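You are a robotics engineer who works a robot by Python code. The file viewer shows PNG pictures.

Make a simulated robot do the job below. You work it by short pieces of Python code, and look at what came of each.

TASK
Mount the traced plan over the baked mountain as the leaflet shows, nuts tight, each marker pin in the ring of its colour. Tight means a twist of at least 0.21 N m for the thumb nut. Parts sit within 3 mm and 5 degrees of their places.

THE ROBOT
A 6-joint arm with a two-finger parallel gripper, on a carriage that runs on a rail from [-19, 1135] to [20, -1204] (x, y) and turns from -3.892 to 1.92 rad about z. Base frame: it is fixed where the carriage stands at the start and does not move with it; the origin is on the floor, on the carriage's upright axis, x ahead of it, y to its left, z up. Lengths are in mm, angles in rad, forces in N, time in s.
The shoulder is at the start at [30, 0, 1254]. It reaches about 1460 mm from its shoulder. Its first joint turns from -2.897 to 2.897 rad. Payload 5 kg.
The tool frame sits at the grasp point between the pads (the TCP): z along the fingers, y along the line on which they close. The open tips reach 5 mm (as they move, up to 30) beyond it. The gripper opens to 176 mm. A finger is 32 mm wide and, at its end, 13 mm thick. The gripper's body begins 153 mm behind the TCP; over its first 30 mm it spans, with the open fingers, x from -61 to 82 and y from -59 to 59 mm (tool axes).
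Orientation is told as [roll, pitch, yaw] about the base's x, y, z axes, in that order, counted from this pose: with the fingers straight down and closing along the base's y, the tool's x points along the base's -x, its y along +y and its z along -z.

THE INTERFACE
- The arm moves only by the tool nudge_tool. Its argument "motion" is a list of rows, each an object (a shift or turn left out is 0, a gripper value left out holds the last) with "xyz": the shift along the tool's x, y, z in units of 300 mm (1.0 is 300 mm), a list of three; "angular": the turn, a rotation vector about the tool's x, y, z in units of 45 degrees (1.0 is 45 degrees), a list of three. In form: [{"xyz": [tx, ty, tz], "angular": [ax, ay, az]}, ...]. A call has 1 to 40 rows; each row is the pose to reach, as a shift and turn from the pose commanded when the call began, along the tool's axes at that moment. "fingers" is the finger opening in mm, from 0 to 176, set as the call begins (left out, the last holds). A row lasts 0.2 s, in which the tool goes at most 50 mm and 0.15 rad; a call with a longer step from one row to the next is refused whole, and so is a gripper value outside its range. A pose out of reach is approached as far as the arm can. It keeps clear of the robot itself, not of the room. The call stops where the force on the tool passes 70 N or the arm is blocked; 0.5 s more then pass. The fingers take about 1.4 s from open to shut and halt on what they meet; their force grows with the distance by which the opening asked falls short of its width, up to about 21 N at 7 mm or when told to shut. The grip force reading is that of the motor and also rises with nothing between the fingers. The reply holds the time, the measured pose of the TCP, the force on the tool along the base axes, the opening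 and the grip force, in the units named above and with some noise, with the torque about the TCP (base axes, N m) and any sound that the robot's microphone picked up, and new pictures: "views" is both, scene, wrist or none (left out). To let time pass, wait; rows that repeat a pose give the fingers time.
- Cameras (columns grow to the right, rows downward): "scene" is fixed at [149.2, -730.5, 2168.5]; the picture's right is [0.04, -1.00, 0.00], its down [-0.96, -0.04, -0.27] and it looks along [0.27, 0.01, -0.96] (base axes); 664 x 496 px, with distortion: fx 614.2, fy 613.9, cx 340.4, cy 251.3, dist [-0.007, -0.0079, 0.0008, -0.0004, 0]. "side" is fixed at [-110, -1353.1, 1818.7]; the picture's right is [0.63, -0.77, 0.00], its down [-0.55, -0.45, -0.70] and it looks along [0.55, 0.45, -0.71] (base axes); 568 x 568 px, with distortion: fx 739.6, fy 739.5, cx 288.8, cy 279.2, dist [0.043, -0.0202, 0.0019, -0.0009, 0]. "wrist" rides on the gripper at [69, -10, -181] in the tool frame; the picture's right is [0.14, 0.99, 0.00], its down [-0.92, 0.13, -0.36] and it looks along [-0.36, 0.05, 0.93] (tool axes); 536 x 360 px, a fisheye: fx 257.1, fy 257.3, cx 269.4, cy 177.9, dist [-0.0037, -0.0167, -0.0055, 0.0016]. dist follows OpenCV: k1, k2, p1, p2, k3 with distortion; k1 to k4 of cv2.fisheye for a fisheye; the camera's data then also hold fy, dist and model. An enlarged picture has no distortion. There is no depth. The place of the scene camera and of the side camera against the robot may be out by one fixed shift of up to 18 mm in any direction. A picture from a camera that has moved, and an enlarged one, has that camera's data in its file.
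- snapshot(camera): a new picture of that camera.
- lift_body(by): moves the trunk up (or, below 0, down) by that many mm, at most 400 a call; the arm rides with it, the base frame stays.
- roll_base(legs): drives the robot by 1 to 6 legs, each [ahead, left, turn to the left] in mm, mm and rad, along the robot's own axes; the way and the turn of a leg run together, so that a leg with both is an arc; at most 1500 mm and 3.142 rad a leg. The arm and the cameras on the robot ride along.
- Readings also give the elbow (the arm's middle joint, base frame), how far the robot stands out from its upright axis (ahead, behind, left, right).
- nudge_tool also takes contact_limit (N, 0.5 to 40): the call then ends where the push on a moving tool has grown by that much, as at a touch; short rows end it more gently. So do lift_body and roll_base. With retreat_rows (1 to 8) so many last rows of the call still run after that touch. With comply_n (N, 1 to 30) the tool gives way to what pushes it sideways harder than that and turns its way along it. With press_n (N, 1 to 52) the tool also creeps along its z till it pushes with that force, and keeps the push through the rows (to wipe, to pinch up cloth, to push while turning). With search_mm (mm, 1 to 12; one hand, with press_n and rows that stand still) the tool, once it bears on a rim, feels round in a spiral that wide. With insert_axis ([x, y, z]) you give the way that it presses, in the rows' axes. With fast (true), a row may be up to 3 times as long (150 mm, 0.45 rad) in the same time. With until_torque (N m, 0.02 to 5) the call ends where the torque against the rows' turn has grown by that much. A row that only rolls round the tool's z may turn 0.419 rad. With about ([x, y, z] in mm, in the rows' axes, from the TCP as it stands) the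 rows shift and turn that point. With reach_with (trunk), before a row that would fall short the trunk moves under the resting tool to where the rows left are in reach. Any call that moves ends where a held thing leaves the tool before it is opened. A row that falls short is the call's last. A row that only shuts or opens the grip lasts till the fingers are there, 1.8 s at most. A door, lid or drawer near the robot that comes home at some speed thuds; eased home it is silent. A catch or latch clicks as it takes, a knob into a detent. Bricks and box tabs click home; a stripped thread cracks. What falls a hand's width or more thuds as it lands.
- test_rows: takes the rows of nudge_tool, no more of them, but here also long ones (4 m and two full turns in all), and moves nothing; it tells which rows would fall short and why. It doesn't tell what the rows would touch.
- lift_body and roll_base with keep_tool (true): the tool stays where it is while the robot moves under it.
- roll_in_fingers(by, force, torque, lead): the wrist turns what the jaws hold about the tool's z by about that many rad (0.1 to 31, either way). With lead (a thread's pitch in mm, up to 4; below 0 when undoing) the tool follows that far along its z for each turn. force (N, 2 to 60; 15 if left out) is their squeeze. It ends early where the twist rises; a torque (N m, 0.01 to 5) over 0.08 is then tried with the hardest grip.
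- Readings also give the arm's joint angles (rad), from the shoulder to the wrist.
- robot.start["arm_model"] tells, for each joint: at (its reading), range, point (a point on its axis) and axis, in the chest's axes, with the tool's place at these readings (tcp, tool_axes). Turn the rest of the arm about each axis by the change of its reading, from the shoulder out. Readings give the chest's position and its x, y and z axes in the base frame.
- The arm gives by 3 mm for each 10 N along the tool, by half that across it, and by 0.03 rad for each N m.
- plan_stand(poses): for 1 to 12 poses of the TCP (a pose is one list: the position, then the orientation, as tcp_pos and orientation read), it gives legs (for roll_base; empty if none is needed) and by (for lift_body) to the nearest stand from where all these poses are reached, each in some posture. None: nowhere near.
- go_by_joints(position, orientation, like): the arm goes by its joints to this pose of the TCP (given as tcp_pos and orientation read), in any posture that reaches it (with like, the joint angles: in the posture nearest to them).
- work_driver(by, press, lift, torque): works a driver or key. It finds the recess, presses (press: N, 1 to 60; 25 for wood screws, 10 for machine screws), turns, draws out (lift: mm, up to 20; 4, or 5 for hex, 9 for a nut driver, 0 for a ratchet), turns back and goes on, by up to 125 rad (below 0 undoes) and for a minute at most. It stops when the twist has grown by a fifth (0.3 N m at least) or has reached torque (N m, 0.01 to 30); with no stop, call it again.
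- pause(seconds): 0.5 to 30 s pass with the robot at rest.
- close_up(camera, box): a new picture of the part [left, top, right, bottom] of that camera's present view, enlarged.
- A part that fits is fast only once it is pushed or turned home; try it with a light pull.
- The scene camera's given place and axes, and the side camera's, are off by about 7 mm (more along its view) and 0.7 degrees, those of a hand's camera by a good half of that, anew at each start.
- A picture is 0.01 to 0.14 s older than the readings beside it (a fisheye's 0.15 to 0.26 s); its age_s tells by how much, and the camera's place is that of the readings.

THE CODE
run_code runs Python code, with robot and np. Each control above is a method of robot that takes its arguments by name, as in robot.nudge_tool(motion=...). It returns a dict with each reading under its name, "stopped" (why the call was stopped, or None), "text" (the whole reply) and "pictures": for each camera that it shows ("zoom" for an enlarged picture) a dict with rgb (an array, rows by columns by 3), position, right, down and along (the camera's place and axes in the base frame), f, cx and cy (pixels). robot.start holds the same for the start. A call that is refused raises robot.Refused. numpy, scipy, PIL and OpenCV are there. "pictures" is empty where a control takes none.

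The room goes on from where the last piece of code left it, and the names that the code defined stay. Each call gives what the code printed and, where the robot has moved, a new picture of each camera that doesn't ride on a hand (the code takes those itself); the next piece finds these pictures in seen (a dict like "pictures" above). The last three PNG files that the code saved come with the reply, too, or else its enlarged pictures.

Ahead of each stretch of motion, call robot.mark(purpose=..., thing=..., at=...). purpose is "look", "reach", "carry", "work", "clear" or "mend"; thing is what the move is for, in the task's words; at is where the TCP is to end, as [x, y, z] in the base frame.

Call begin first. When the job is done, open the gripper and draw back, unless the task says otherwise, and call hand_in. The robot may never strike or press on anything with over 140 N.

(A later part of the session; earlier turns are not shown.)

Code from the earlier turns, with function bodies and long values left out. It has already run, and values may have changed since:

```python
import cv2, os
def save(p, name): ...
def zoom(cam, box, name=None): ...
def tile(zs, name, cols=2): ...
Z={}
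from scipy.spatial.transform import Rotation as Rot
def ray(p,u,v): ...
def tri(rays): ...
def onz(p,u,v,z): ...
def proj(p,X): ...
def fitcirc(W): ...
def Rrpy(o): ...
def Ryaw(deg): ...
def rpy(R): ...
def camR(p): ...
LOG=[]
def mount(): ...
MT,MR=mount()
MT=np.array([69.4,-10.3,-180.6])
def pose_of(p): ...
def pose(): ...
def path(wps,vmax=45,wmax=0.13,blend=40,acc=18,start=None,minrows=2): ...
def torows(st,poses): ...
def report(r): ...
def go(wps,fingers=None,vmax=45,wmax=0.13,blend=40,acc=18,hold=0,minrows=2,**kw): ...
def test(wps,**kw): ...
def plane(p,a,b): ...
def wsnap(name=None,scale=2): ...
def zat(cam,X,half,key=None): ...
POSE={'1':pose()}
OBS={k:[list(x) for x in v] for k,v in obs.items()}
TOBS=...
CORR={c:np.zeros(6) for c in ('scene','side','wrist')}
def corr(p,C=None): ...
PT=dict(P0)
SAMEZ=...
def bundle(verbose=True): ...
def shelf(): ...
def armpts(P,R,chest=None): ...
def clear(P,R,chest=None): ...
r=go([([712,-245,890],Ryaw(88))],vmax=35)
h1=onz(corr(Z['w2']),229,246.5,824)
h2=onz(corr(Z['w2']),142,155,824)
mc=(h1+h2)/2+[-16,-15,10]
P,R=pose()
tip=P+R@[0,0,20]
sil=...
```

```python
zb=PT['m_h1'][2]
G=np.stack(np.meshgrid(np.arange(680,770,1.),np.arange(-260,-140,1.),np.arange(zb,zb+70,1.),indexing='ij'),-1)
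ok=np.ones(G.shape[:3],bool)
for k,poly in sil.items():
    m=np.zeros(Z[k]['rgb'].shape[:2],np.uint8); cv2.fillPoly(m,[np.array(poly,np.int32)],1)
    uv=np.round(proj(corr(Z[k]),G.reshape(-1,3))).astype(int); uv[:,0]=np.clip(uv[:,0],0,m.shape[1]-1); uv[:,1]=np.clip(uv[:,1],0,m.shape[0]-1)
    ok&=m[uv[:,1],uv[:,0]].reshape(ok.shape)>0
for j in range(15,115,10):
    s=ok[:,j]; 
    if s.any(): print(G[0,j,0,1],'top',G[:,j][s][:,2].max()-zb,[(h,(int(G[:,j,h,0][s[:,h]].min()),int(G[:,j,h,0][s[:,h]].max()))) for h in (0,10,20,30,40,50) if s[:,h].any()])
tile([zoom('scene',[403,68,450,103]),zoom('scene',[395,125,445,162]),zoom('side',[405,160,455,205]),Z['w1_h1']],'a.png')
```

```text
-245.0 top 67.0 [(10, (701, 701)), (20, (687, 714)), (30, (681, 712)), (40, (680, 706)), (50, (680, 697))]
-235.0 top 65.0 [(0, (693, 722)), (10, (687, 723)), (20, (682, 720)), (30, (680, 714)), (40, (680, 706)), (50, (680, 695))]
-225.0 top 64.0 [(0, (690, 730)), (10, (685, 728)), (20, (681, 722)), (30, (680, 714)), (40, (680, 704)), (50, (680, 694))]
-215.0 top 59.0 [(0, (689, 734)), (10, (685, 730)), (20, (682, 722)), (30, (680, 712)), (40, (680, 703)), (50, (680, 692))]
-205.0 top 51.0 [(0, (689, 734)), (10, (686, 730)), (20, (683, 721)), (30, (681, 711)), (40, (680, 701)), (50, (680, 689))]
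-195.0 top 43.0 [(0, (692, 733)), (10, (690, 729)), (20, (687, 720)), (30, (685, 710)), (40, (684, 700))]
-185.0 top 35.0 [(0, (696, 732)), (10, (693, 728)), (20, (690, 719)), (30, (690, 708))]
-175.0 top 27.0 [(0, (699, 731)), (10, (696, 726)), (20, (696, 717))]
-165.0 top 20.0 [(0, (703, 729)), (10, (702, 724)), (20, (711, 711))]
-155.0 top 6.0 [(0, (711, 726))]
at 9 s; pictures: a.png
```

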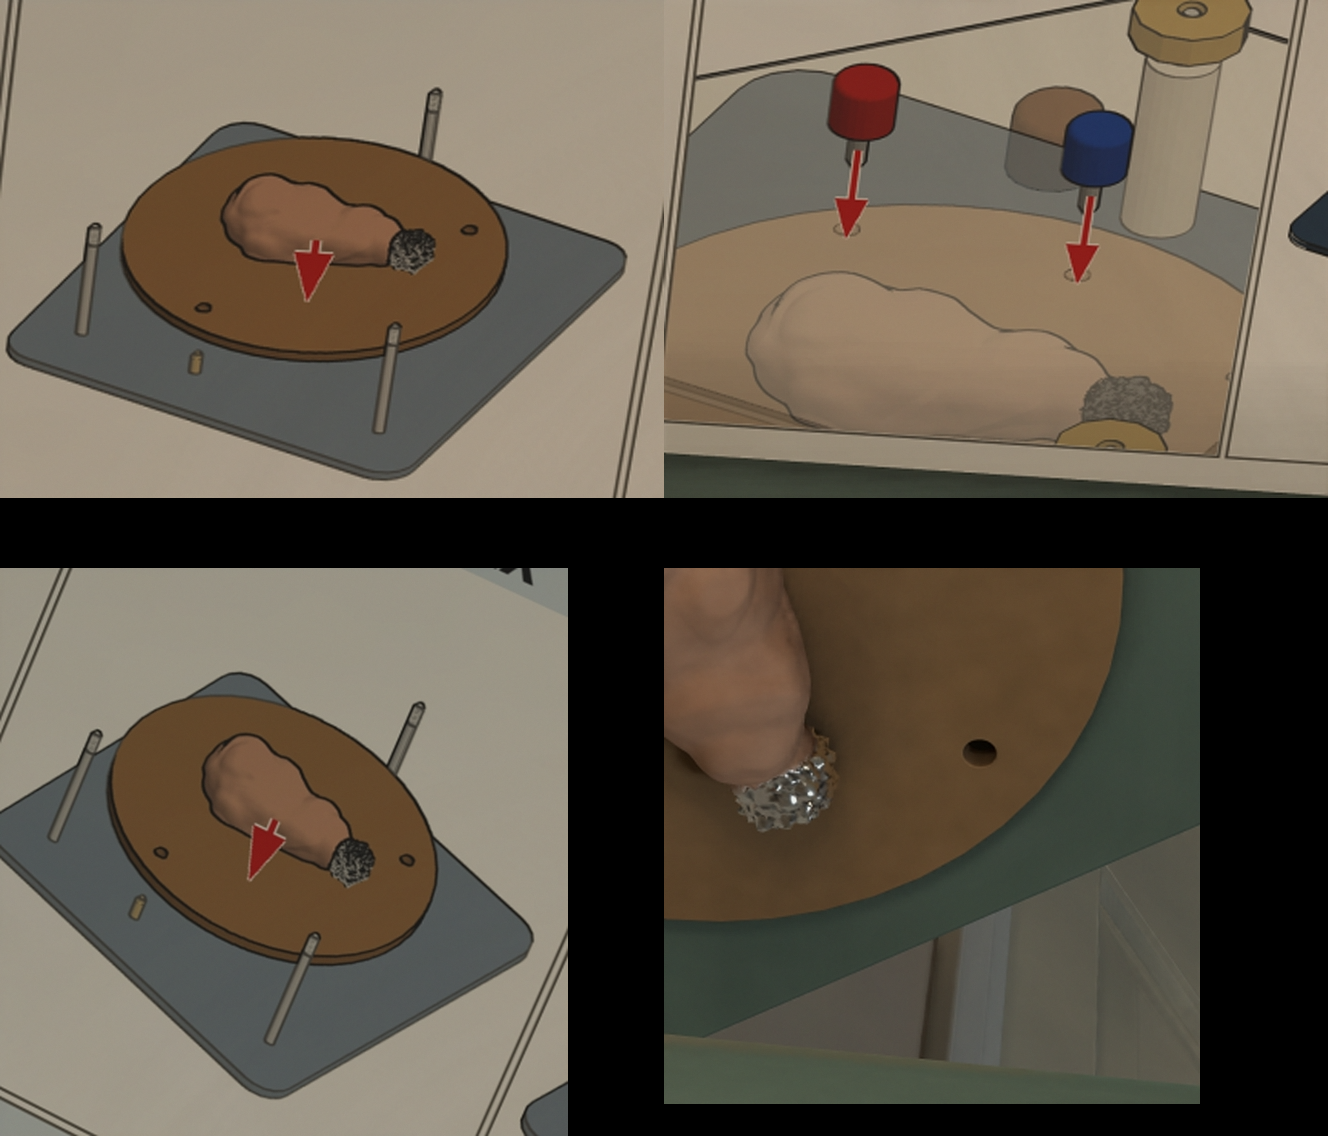

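```python
CORR['scene']=np.array([-3.1,-1.05,23.,-4.03,-3.33,1.08]); CORR['side']=np.array([-2.75,6.53,20.96,-3.56,-4.25,-2.47]); CORR['wrist']=np.array([-0.74,-0.89,-6.44,-6.35,5.32,3.78])
P,R=POSE['2']
for k in ('tipL2','tipL2b'):
    X,e=tri([ray(corr(Z[o[0]]),o[1],o[2]) for o in TOBS[k][1]]); print(k,X,R.T@(X-P),e)
for k in ('m2_h1','m2_h2'):
    for o in OBS[k]: print(k,o,onz(corr(Z[o[0]]),o[1],o[2],823.8),Z[o[0]]['age_s'])
X,e=tri([ray(corr(Z['s_f2']),322,366),ray(corr(Z['d_f2']),737-664,274)]); print('knuckle2',R.T@(X-P),e)
P,R=POSE['1']
X,e=tri([ray(corr(Z['s_f1']),209,392),ray(corr(Z['d_f1']),708-664,204)]); print('knuckle1',R.T@(X-P),e)
print(r['text'])
for l in LOG: print(l[0],l[2],Rrpy(l[1]).T@(l[2]-l[0]))
```

```text
tipL2 [ 747.72 -260.23  859.93] [ 15.37 -36.44  30.72] [0.13581228213138954, 0.13581228213131957]
tipL2b [ 748.38 -228.18  859.84] [-16.68 -35.96  30.83] [0.013126943651853084, 0.013126943651626706]
m2_h1 ['w2_h1', 278.5, 243] [ 749.33 -121.29  823.8 ] 0.199
m2_h1 ['d2_m', 163.5, 210.5] [ 774.13 -121.67  823.8 ] 0.019
m2_h2 ['w2_h2', 304, 287.5] [ 852.98 -229.48  823.8 ] 0.199
m2_h2 ['d2_m', 542.5, 192] [ 878.28 -228.12  823.8 ] 0.019
m2_h2 ['s2_m', 465.5, 27.5] [ 878.73 -227.52  823.8 ] 0.026
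knuckle2 [ 17.06  54.08 -14.23] [0.08192634516415909, 0.08192634516419262]
knuckle1 [ 17.28  53.52 -15.08] [0.109657169686794, 0.10965716968686547]
clock: 9.5
tcp_pos: [712.9, -243.1, 889.6]
orientation: [0.003, 0.0, 1.538]
contact_force: [0.3, 0.2, 0.7]
moment: [0.04, -0.05, -0.01]
grip_width: 71.3
gripper_force: 0.0
joint angles: [0.342, 0.592, 0.0, 1.881, 0.0, 0.672, -1.88]
elbow: [406.6, -133.6, 1565.1]
joints allow a turn about the tool's z of: [4.887, -1.047]
trunk travel left (down, up): [-16.0, 334.0]
robot x, y, heading: [-4.0, 0.1, -0.003]
stands out: [783.0, 247.0, 1368.0, 1436.0]
chest position: [0.3, -0.1, 1049.4]
chest axes: [[1.0, 0.0, 0.0002], [0.0, 1.0, 0.0], [-0.0002, 0.0, 1.0]]
[-120.4 -637.1 1152. ] [-191.6 -647.4 1332.5] [  71.19  -10.37 -180.5 ]
[-121.8 -637.5  947.3] [-191.1 -647.8 1129.4] [  69.29  -10.37 -182.1 ]
[ 565.2 -294.1  973.6] [ 532.1 -356.1 1154.9] [  70.31   -8.87 -181.07]
[ 712.9 -243.1  889.6] [ 720.2 -313.4 1071.3] [  70.02   -9.06 -181.73]
at 9 s; pictures: none, as the robot has not moved
```

```python
mc=np.array([810,-190,835])
Z['w2b']=wsnap('b.png'); Z['w2b']['cam']='wrist'
tile([zat('side',mc,130,'d2_m'),zat('scene',mc,120,'s2_m')],'a.png')
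print(onz(corr(Z['w2']),104,251,816), onz(corr(Z['s_sh1']),177,168,816))
```

```text
[947.76 -69.3  816.  ] [942.65 -69.36 816.  ]
at 9 s; pictures: b.png, a.png
```

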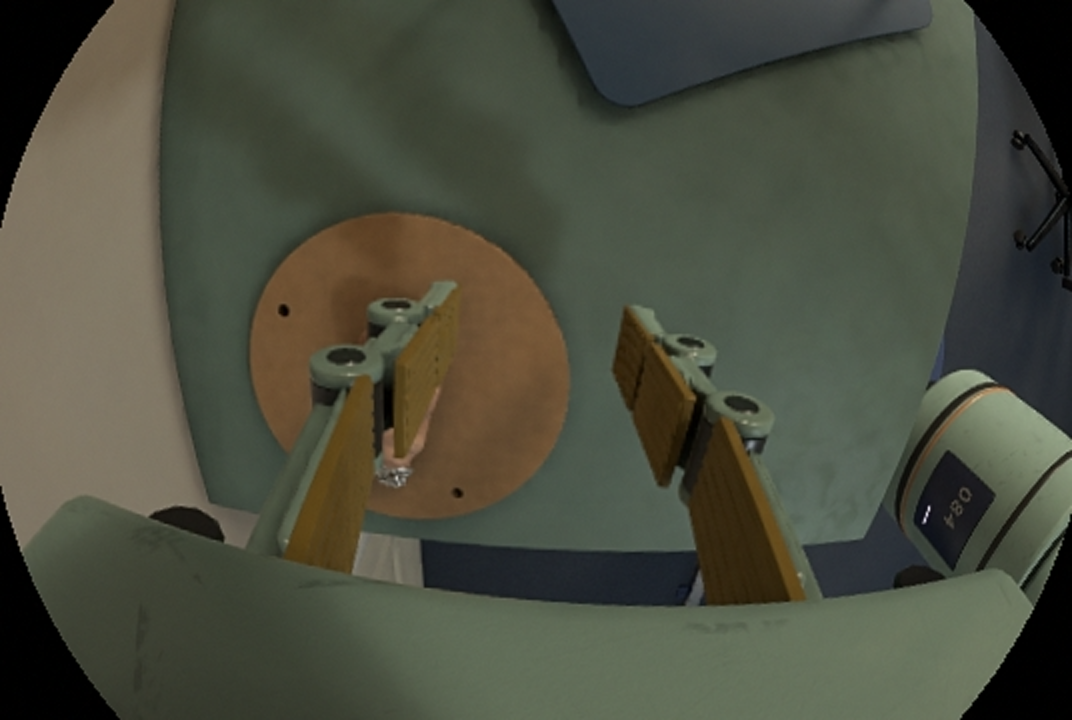

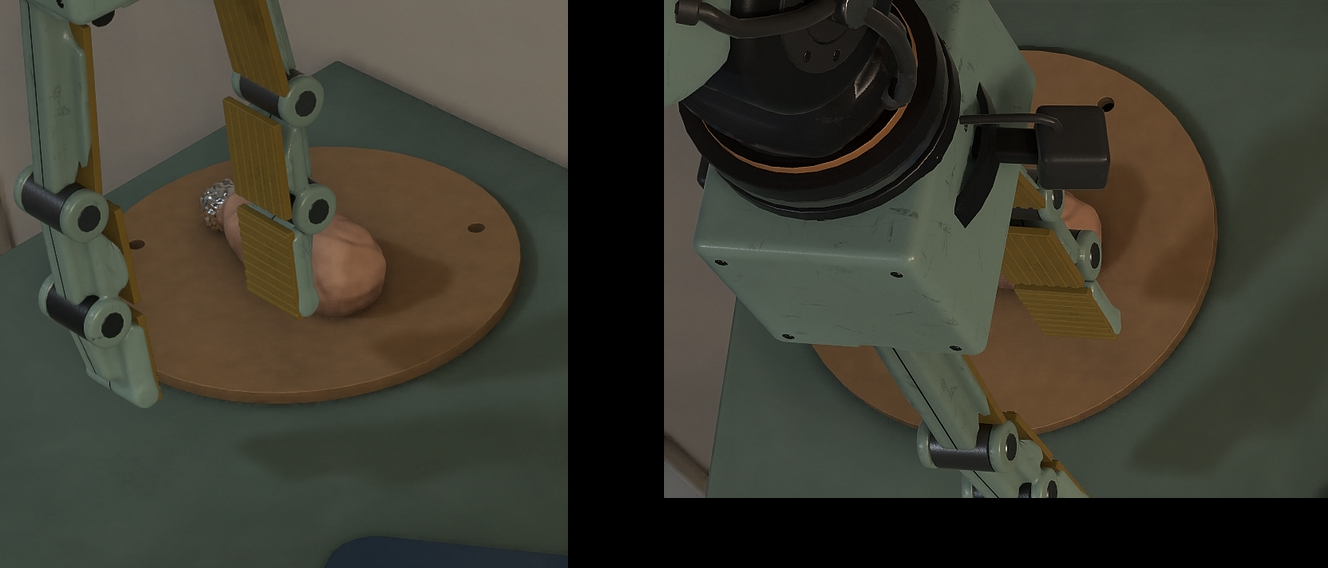

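```python
r=report(robot.pause(seconds=1.0))
POSE['2']=pose(); Z['w2']=wsnap('b.png'); Z['w2']['cam']='wrist'
tile([zat('side',mc,130,'d2_m'),zat('scene',mc,120,'s2_m')],'a.png')
```

```text
t 10.5 stop None P [ 711.03 -243.15  891.14] rpy [-0.11 -0.05 87.96] read [712.9, -243.4, 889.6] F [0.1, -0.5, 0.1] M [-0.02, 0.03, -0.01] grip 71.3 0.0
   > mean force: [0.1, -0.17, -0.2]
at 10 s; pictures: scene, side, b.png, a.png
```

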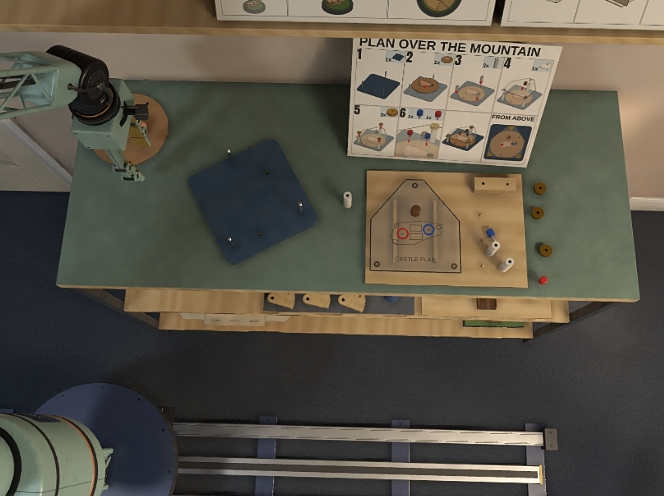

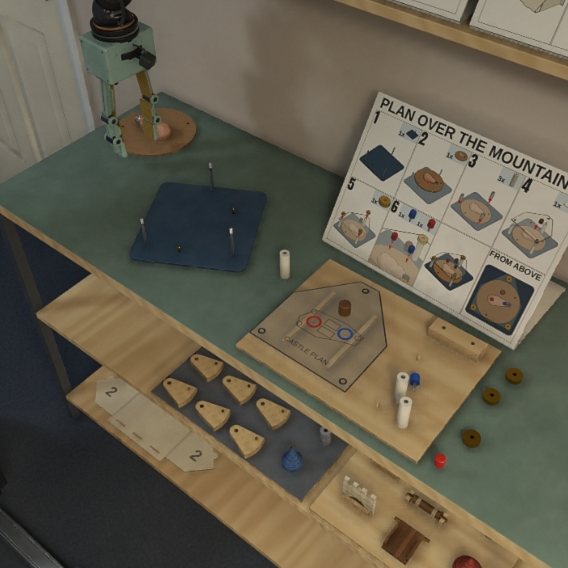

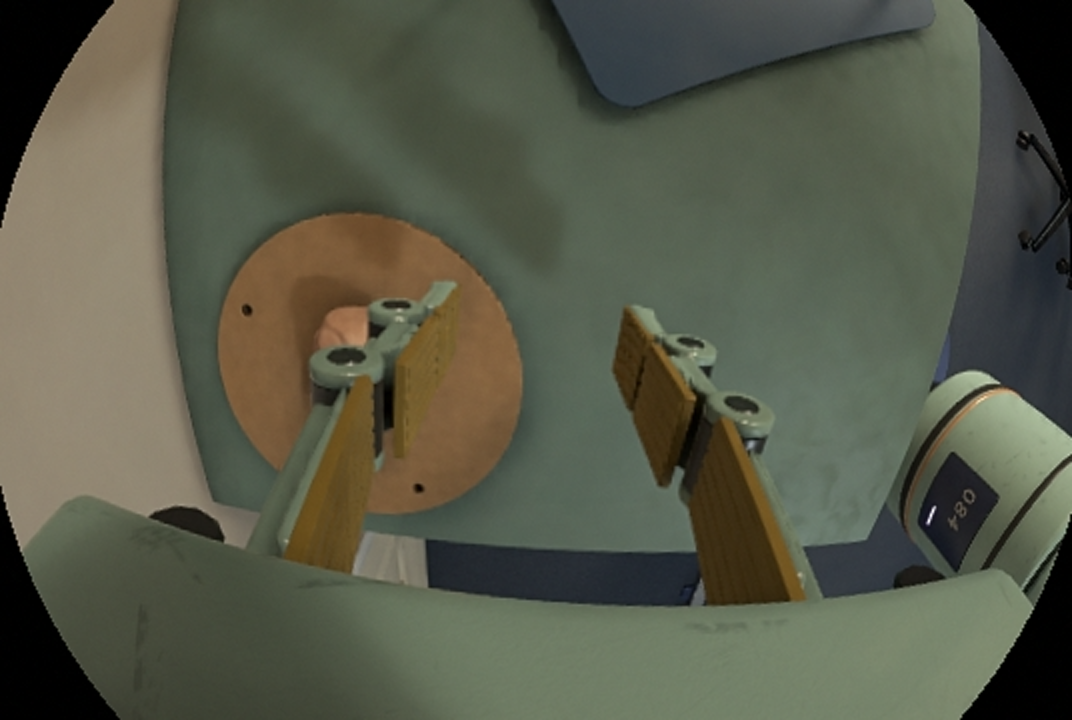

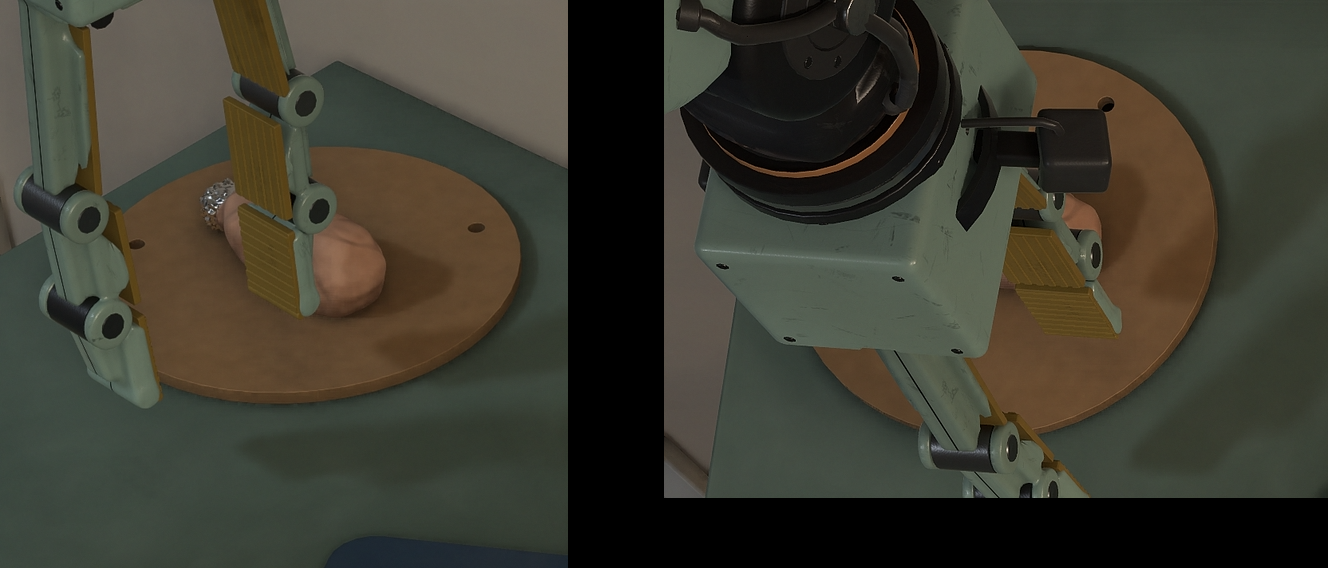

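```python
h1=np.array([774.1,-121.7,823.8]); h2=np.array([878.5,-228,823.8]); P,R=pose(); tip=P+R@[0,0,20]
tile([zat('wrist',h1,30,'w2_h1'),zat('wrist',h2,30,'w2_h2'),zat('scene',tip,70,'s_f2'),zat('side',tip+[30,0,0],75,'d_f2')],'a.png')
def Rlean(yaw,lean,az=0):
    # fingers point down and toward azimuth az by the angle lean
    a=np.radians(az); return Rot.from_rotvec(np.radians(lean)*np.array([np.sin(a),-np.cos(a),0])).as_matrix()@Ryaw(yaw)
print(Rlean(88,15)[:,2])
for l in (8,10,12,15,18): print(l,[clear([800,-205,z],Rlean(88,l)) for z in (866,885,905)])
print(mount())
```

```text
[ 0.26  0.   -0.97]
8 [(6.1, 52.3), (0.5, 50.5), (-7.4, 48.6)]
10 [(14.2, 53.3), (6.5, 51.6), (-1.5, 49.7)]
12 [(22.2, 54.4), (14.6, 52.6), (5.6, 50.7)]
15 [(34.9, 56.1), (27.7, 54.2), (19.0, 52.3)]
18 [(48.1, 57.8), (41.4, 55.9), (33.1, 54.0)]
(array([  69.96,   -9.51, -181.52]), array([[ 0.14, -0.92, -0.36],
       [ 0.99,  0.13,  0.05],
       [-0.  , -0.36,  0.93]]))
at 10 s; pictures: a.png
```

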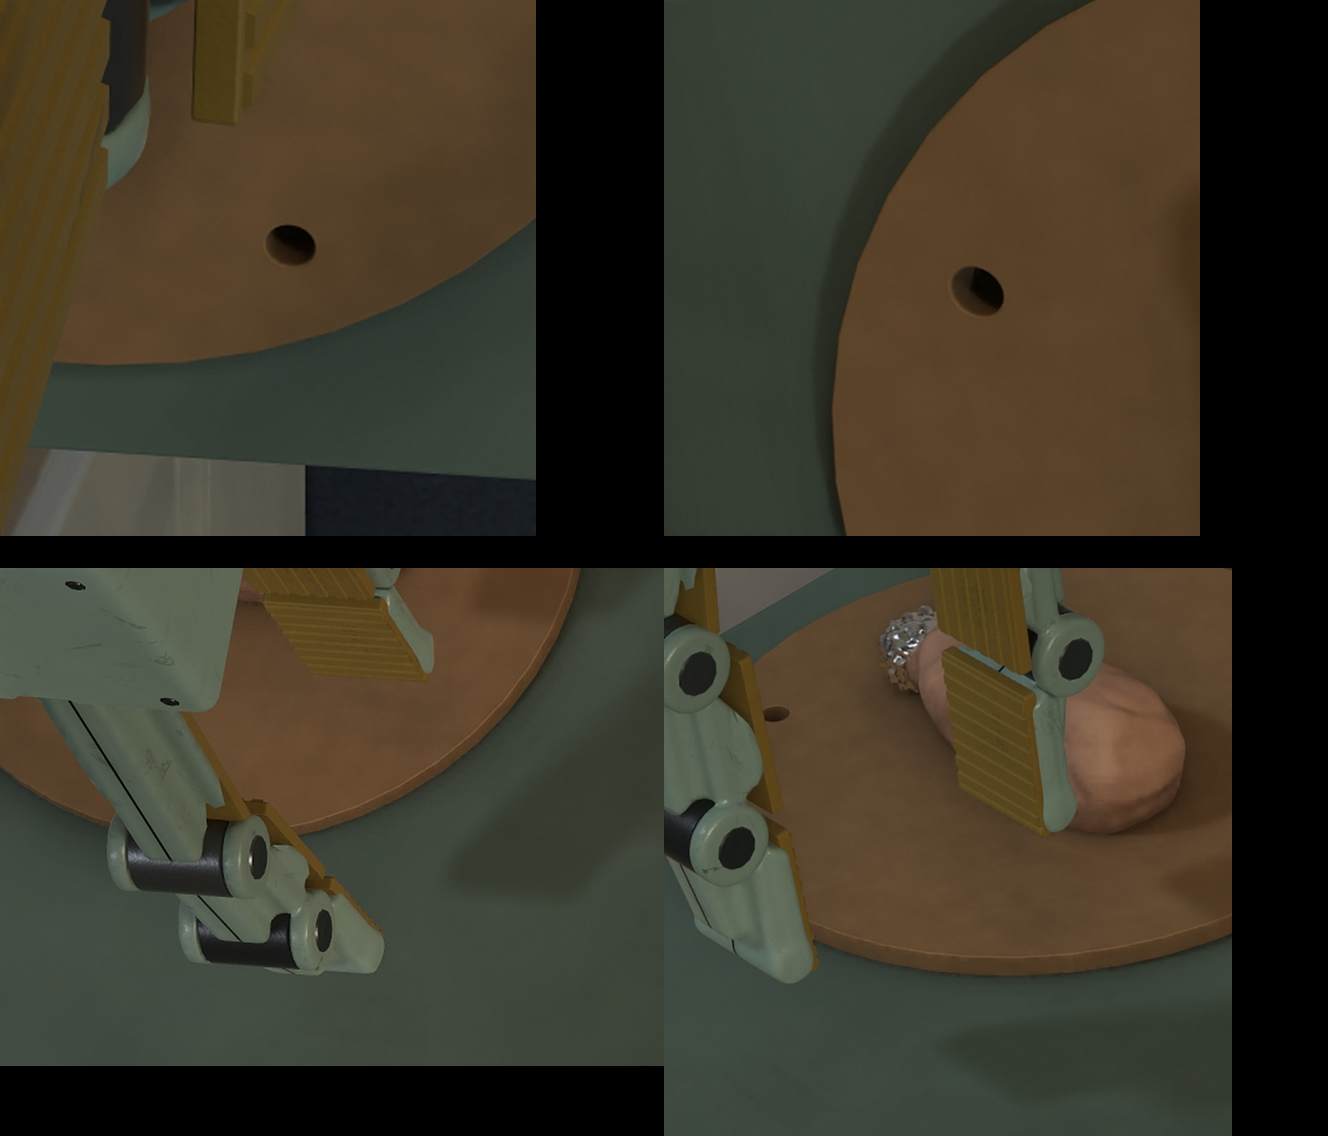

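```python
for l in LOG: print(l[0],l[1]*1000,l[2],Rrpy(l[1]).T@(l[2]-l[0]),Rot.from_matrix(Rrpy(l[1]).T@l[3]@MR.T).as_rotvec()*1000)
OBS['m2_h1']=[['w2_h1',290,245.5],['d2_m',137,244.5]]
OBS['m2_h2']=[['w2_h2',977.5-664,292],['d2_m',476.5,228],['s2_m',1106-664,105]]
TOBS['tipL2']=(('2',[16,-35.65,27],[1,0.5,3]),[['s_f2',428,681-568],['d_f2',1044-664,836-568]])
TOBS['tipL2b']=(('2',[-16,-35.65,27],[1,0.5,3]),[['s_f2',309,674-568],['d_f2',959-664,789-568]])
for k in OBS:
    for o in OBS[k]:
        if o[0].startswith('w1'): o[3:]=[5.0]
PT={}
bundle(['m_h1','m_h2','m2_h1','m2_h2','rodA_top','peg1','peg2','tipL1','tipR1','tipL2','tipL2b']); print(shelf())
```

```text
[-120.4 -637.1 1152. ] [ 0.  0. -1.] [-191.6 -647.4 1332.5] [  71.19  -10.37 -180.5 ] [-0.  0.  0.]
[-121.8 -637.5  947.3] [ 0.  0. -1.] [-191.1 -647.8 1129.4] [  69.29  -10.37 -182.1 ] [-0.06  1.31  0.25]
[ 565.2 -294.1  973.6] [ -2.   3. 959.] [ 532.1 -356.1 1154.9] [  70.31   -8.87 -181.07] [-1.32 -1.28  0.94]
[ 712.9 -243.1  889.6] [   3.    0. 1538.] [ 720.2 -313.4 1071.3] [  70.02   -9.06 -181.73] [ 0.37 -0.45  3.13]
[ 712.9 -243.4  889.6] [  -5.   -2. 1537.] [ 718.5 -313.  1071.7] [  69.01   -8.86 -182.2 ] [-3.08  1.21  1.88]
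scene [-2.31 -0.74 29.67 -2.71 -5.98  0.43] +- [4.28 4.01 6.29 3.23 3.15 3.25]
side [-3.    6.8  30.68 -0.7  -6.   -3.37] +- [4.92 4.1  7.03 2.46 2.49 3.11]
wrist [-0.75  0.08 -7.83 -5.81  6.06  2.07] +- [1.12 1.19 1.88 4.14 4.29 3.96]
m_h1 [ 692.14 -121.43  827.91] sd [0.79 0.95 1.71] res [0.08 0.13 0.71]
m_h2 [ 792.91 -230.02  827.9 ] sd [0.72 0.83 1.71] res [0.2  0.18]
rodA_top [ 728.66 -448.56  903.07] sd [1.24 1.11 1.83] res [0.39 0.39 1.18]
peg1 [ 705.99 -527.93  843.41] sd [1.38 1.36 1.96] res [0.24 0.21 0.43]
peg2 [ 558.27 -525.3   843.41] sd [1.16 1.42 1.96] res [0.04 0.05]
m2_h1 [ 772.35 -122.4   827.92] sd [0.64 0.98 1.71] res [0.03 0.21]
m2_h2 [ 876.51 -227.39  827.89] sd [0.87 0.83 1.71] res [0.06 0.29 0.13]
tipL1 [ 15.8  -35.94  27.11] sd [0.61 0.36 1.53] res [0.35 0.15 0.28]
tipR1 [16.08 36.19 27.52] sd [0.66 0.47 1.55] res [0.23 0.39 0.23]
tipL2 [ 16.24 -35.81  27.07] sd [0.64 0.41 1.56] res [0.09 0.15]
tipL2b [-15.95 -35.62  27.57] sd [0.64 0.4  1.57] res [0.07 0.05]
[array([ 720.62, -200.  , 1324.55]), array([ 725.2 , -450.  , 1323.33]), array([  738.2 , -1160.  ,  1319.86])]
at 10 s; pictures: none, as the robot has not moved
```

```python
PPIC={'1':Z['w1'],'2':Z['w2']}
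def remount():
    global MT,MR
    t,MR=mount(); MT=np.clip(t,[68.5,-10.5,-181.5],[69.5,-9.5,-180.5])
    for k,p in PPIC.items(): POSE[k]=pose_of(p)
remount()
robot.mark(purpose='reach',thing='baked mountain',at=[799,-205,876])
wps=[([738,-232,912],Rlean(89,12)),([797,-207,914],Rlean(89,18)),([799,-205,876],Rlean(89,14))]
st,ps=path(wps,vmax=22,wmax=0.09,blend=18,acc=9)
for p,R in ps: print(p,clear(p,R),'far tip',p+R@[0,-40,27],'near tip',p+R@[0,42,27])
r=go(wps,vmax=22,wmax=0.09,blend=18,acc=9,hold=1)
Z['w3']=wsnap('a.png')
tile([zat('side',mc,110,'d3_m'),zat('wrist',[802,-198,845],70,'w3_m')],'b.png')
```

```text
[ 714.37 -242.01  892.31] (23.0, 52.1) far tip [ 754.95 -243.31  866.21] near tip [ 673.01 -240.61  864.37]
[ 720.98 -239.21  897.81] (28.4, 52.4) far tip [ 762.87 -240.35  873.87] near tip [ 681.13 -238.01  867.76]
[ 731.25 -234.86  906.06] (37.5, 53.1) far tip [ 774.9  -235.75  885.49] near tip [ 693.89 -233.93  872.95]
[ 744.57 -229.21  911.3 ] (41.7, 53.5) far tip [ 789.39 -229.94  893.41] near tip [ 709.27 -228.45  876.  ]
[ 761.71 -221.95  912.8 ] (38.8, 53.4) far tip [ 807.16 -222.65  896.61] near tip [ 727.76 -221.22  876.2 ]
[ 779.75 -214.31  913.42] (34.2, 53.3) far tip [ 825.7  -215.01  898.68] near tip [ 746.99 -213.58  875.75]
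[ 793.23 -208.44  908.62] (30.7, 53.4) far tip [ 839.38 -209.14  894.52] near tip [ 760.99 -207.71  870.5 ]
[ 798.07 -205.93  893.59] (28.4, 54.0) far tip [ 843.92 -206.62  878.55] near tip [ 765.05 -205.19  856.15]
[ 798.75 -205.25  880.8 ] (27.0, 54.5) far tip [ 844.23 -205.95  864.68] near tip [ 764.85 -204.52  844.14]
[ 799. -205.  876.] (26.5, 54.6) far tip [ 844.34 -205.7   859.48] near tip [ 764.79 -204.27  839.64]
t 12.9 stop None P [ 800.29 -204.69  877.3 ] rpy [-14.15  -0.09  89.07] read [801.5, -204.2, 876.5] F [0.1, 0.5, -0.5] M [0.0, -0.01, 0.02] grip 71.3 0.1
   > joints allow a turn about the tool's z of: [4.887, -0.873]
at 13 s; pictures: scene, side, a.png, b.png
```

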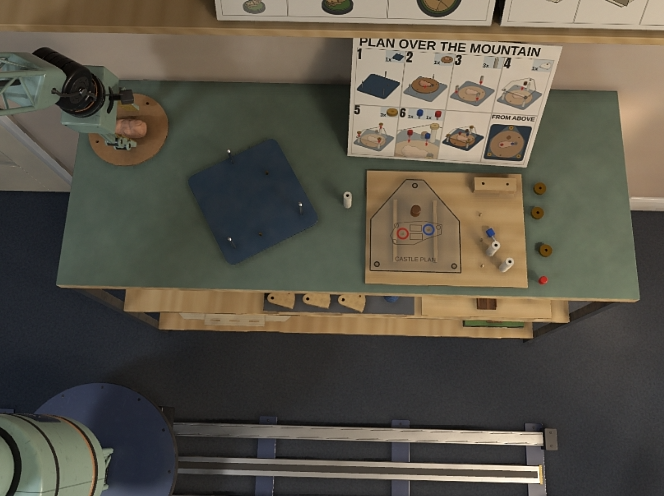

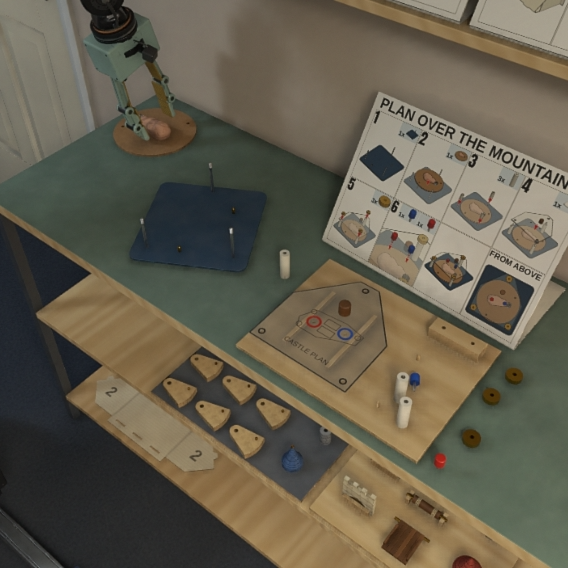

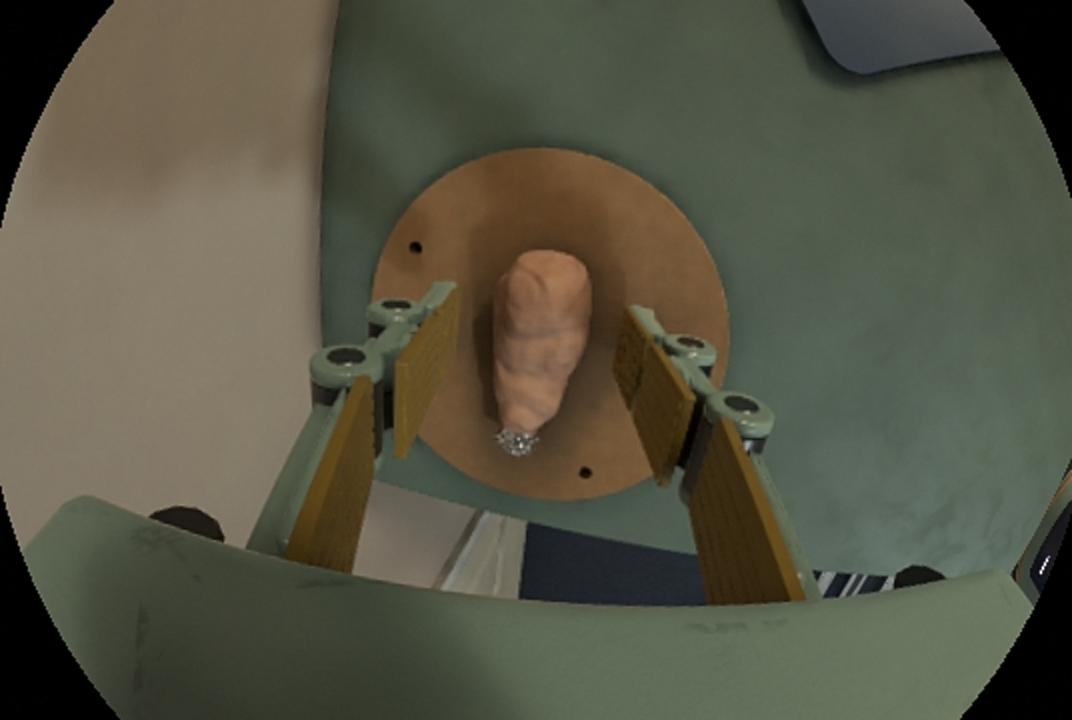

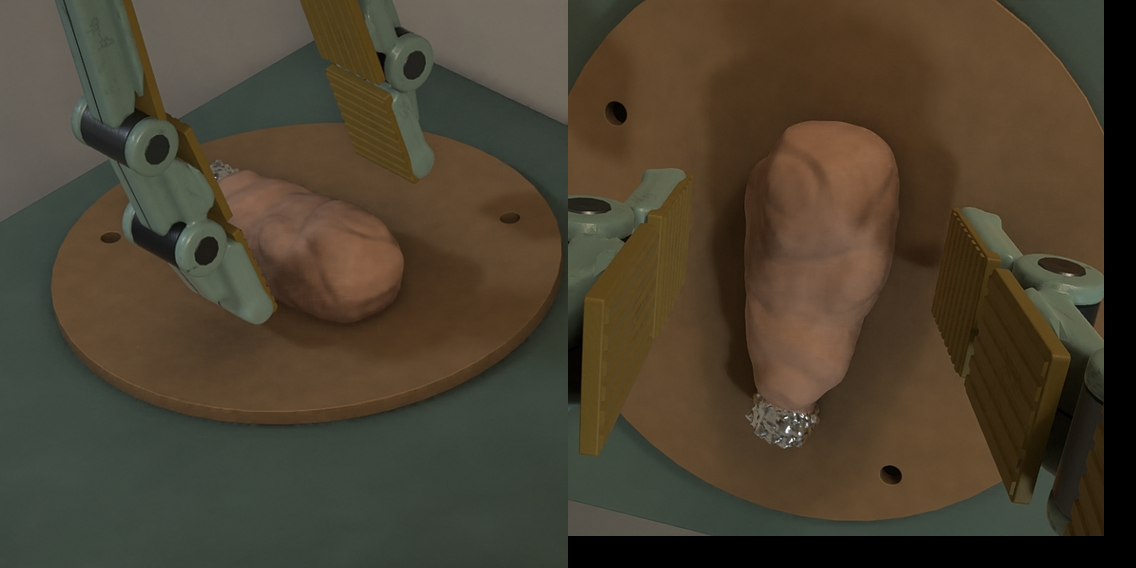

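```python
OBS['m2_h1']+=[['w3_m',891-568,475,1.5],['d3_m',110.5,238]]
OBS['m2_h2']+=[['w3_m',616.5-568,113,1.5],['d3_m',510,218]]
PPIC['3']=Z['w3']; remount()
TOBS['tipL3']=(('3',[16,-35.8,27],[0.7,0.4,3]),[['d3_m',415,183],['w3_m',692-568,177]])
bundle(['m2_h1','m2_h2','rodA_top','peg1','peg2','tipL1','tipR1','tipL2','tipL3'])
c=corr(Z['w3_m'])
for u,v in [(752,175),(745,210),(745,250),(746,300),(748,350),(893,150),(899,190),(897,230),(888,270),(868,315),(855,360)]: print(onz(c,u-568,v,842))
```

```text
scene [ 1.64 -1.73 17.09 -4.1  -6.19  2.08] +- [4.11 3.89 5.3  3.1  3.05 2.65]
side [ 0.12  9.81 17.6   0.45 -5.99 -1.94] +- [4.31 4.02 6.02 2.35 2.21 2.59]
wrist [ -0.31   0.42 -11.82  -7.27   3.18   5.43] +- [0.94 1.1  1.36 4.02 3.84 2.85]
rodA_top [ 729.76 -450.44  904.48] sd [1.13 1.01 1.74] res [0.41 0.31 1.55]
peg1 [ 706.63 -530.46  844.46] sd [1.24 1.22 1.9 ] res [0.29 0.24 0.79]
peg2 [ 557.77 -527.57  844.45] sd [1.07 1.26 1.9 ] res [0.12 0.13]
m2_h1 [ 773.88 -121.33  829.43] sd [0.54 0.8  1.49] res [0.17 0.45 0.55 0.01]
m2_h2 [ 878.68 -227.93  829.42] sd [0.69 0.66 1.49] res [0.08 0.2  0.2  1.09 0.14]
tipL1 [ 16.29 -35.63  24.55] sd [0.55 0.33 1.39] res [0.34 0.08 0.33]
tipR1 [16.29 37.15 24.91] sd [0.56 0.49 1.41] res [0.28 0.44 0.15]
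tipL2 [ 16.89 -36.15  24.53] sd [0.61 0.43 1.38] res [0.05 0.23]
tipL3 [ 15.53 -35.75  26.  ] sd [0.53 0.32 1.58] res [0.21 0.08]
[ 829.59 -219.43  842.  ]
[ 830.77 -208.41  842.  ]
[ 829.63 -195.83  842.  ]
[ 827.82 -179.53  842.  ]
[ 825.6  -162.55  842.  ]
[ 789.3 -233.6  842. ]
[ 785.85 -222.62  842.  ]
[ 784.58 -210.87  842.  ]
[ 785.31 -198.29  842.  ]
[ 789.13 -182.87  842.  ]
[ 790.98 -167.12  842.  ]
at 13 s; pictures: none, as the robot has not moved
```

```python
for k in ('m2_h1','m2_h2'): OBS[k]=[o for o in OBS[k] if o[0]!='w3_m']
bundle(['m2_h1','m2_h2','tipL3'])
robot.mark(purpose='mend',thing='baked mountain',at=[708,-205,861])
wps=[([708,-205,861],Ryaw(90))]
st,ps=path(wps,vmax=12,wmax=0.06,acc=5)
print([clear(p,R)[0] for p,R in ps])
r=go(wps,fingers=52,vmax=12,wmax=0.06,acc=5,hold=1)
Z['w4']=wsnap('a.png'); mc=np.array([712,-195,840])
tile([zat('side',mc,110,'d4_m'),zat('wrist',mc,90,'w4_m')],'b.png')
```

```text
scene [-0.07 -0.9  23.02 -3.   -5.94  1.25] +- [4.15 3.92 6.02 3.16 3.08 3.16]
side [-1.44  8.77 23.53  0.12 -5.55 -2.91] +- [4.8  4.   6.77 2.37 2.36 2.98]
wrist [-0.64  0.25 -9.54 -5.75  3.53  3.95] +- [0.98 1.11 1.65 4.06 3.99 3.8 ]
m2_h1 [ 773.51 -122.08  828.48] sd [0.58 0.92 1.47] res [0.06 0.39 0.12]
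m2_h2 [ 878.02 -227.81  828.45] sd [0.79 0.79 1.47] res [0.06 0.23 0.05 0.09]
tipL3 [ 15.3  -35.73  27.38] sd [0.56 0.32 1.63] res [0.64 0.23]
[28.4, 29.1, 30.2, 31.3, 32.4, 33.7, 35.1, 36.5, 37.5, 37.9]
t 15.2 stop None P [ 708.49 -204.97  864.16] rpy [-0.19  0.   90.33] read [709.2, -206.5, 864.0] F [2.7, 1.1, 10.0] M [-0.01, -0.11, 0.06] grip 57.1 4.0
   > joints allow a turn about the tool's z of: [4.887, -1.047]
at 15 s; pictures: scene, side, a.png, b.png
```

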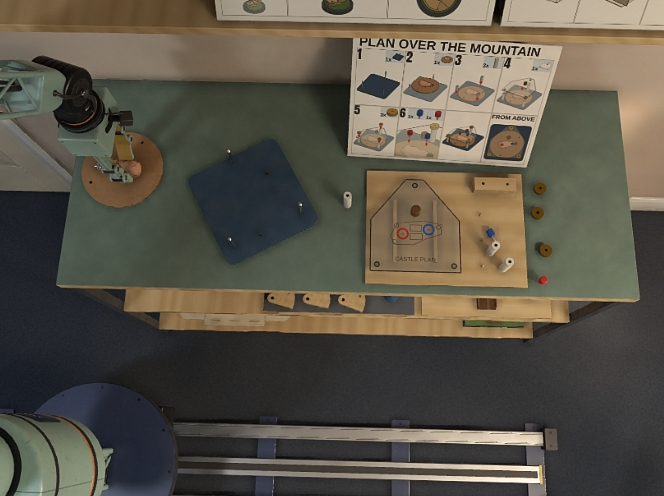

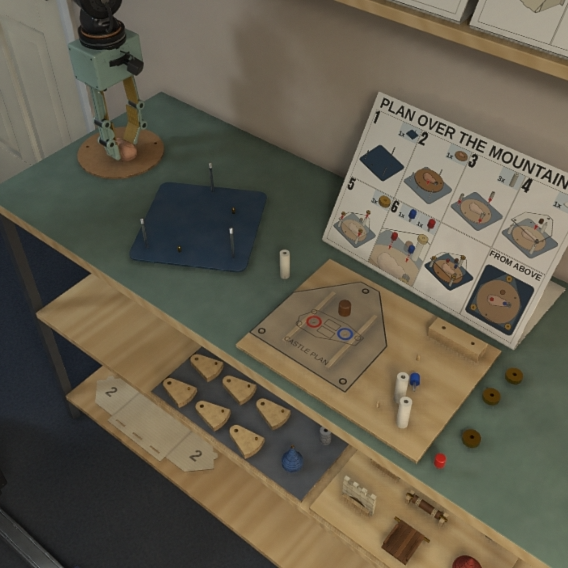

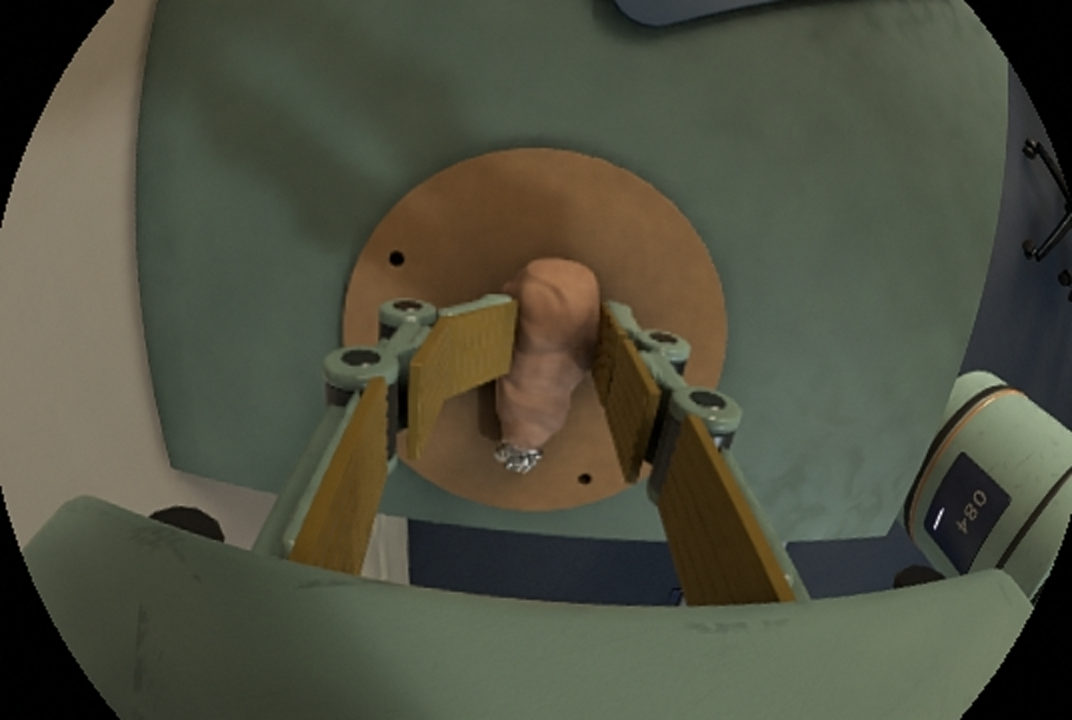

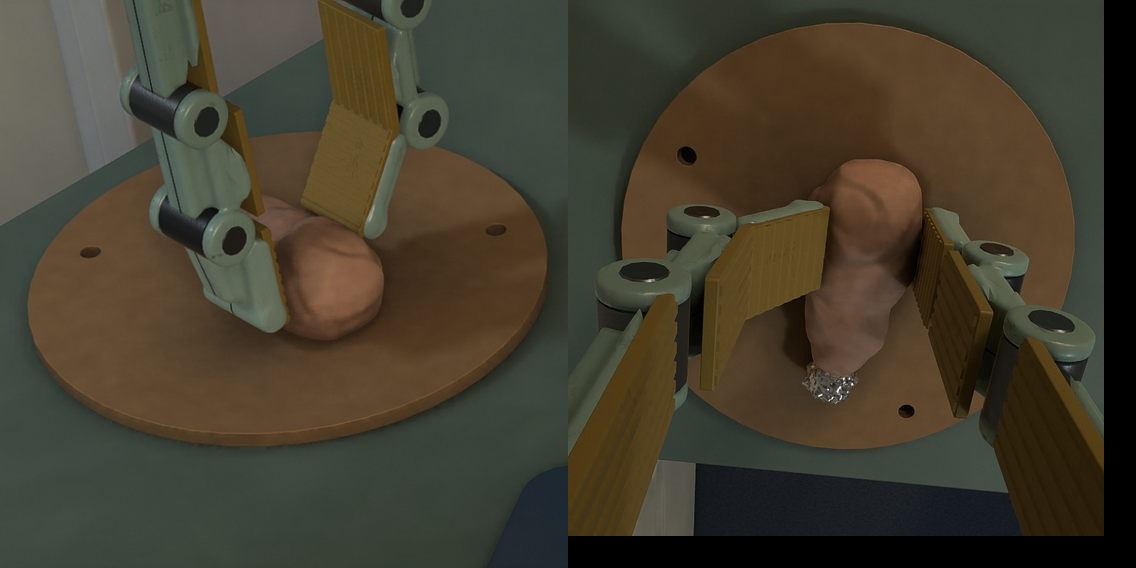

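```python
a=onz(corr(Z['d4_m']),90,253,828.5); b=onz(corr(Z['d4_m']),496,230.5,828.5)
def rigid2(A,B):
    A=np.array(A)[:,:2]; B=np.array(B)[:,:2]; ca,cb=A.mean(0),B.mean(0); H=(A-ca).T@(B-cb)
    th=np.arctan2(H[0,1]-H[1,0],H[0,0]+H[1,1]); Rm=np.array([[np.cos(th),-np.sin(th)],[np.sin(th),np.cos(th)]])
    return np.degrees(th),(lambda X:Rm@(np.array(X)[:2]-ca)+cb)
th,f=rigid2([PT['m2_h1'],PT['m2_h2']],[a,b]); g=f([807.5,-205]); print(a,b,th,g)
robot.mark(purpose='mend',thing='baked mountain',at=[g[0],g[1],868])
r=go([([g[0],g[1],868],Ryaw(90+th))],fingers=76,vmax=10,hold=3)
Z['w4']=wsnap(); PPIC['4']=Z['w4']; remount()
tile([zat('side',mc,110,'d4_m'),zat('wrist',mc,90,'w4_m'),zat('wrist',a,25,'w4_h1'),zat('wrist',b,25,'w4_h2')],'b.png')
```

```text
[ 670.09 -122.78  828.5 ] [ 775.3  -228.22  828.5 ] 0.2682594429133953 [ 704.58 -205.64]
t 16.3 stop None P [ 704.03 -206.73  863.82] rpy [ 0.38 -0.05 89.89] read [705.6, -207.6, 864.9] F [-0.5, 0.6, -1.5] M [0.02, 0.0, -0.02] grip 75.9 0.1
   > mean force: [0.42, 0.01, 0.29]
   > joints allow a turn about the tool's z of: [4.887, -1.047]
at 16 s; pictures: scene, side, b.png
```

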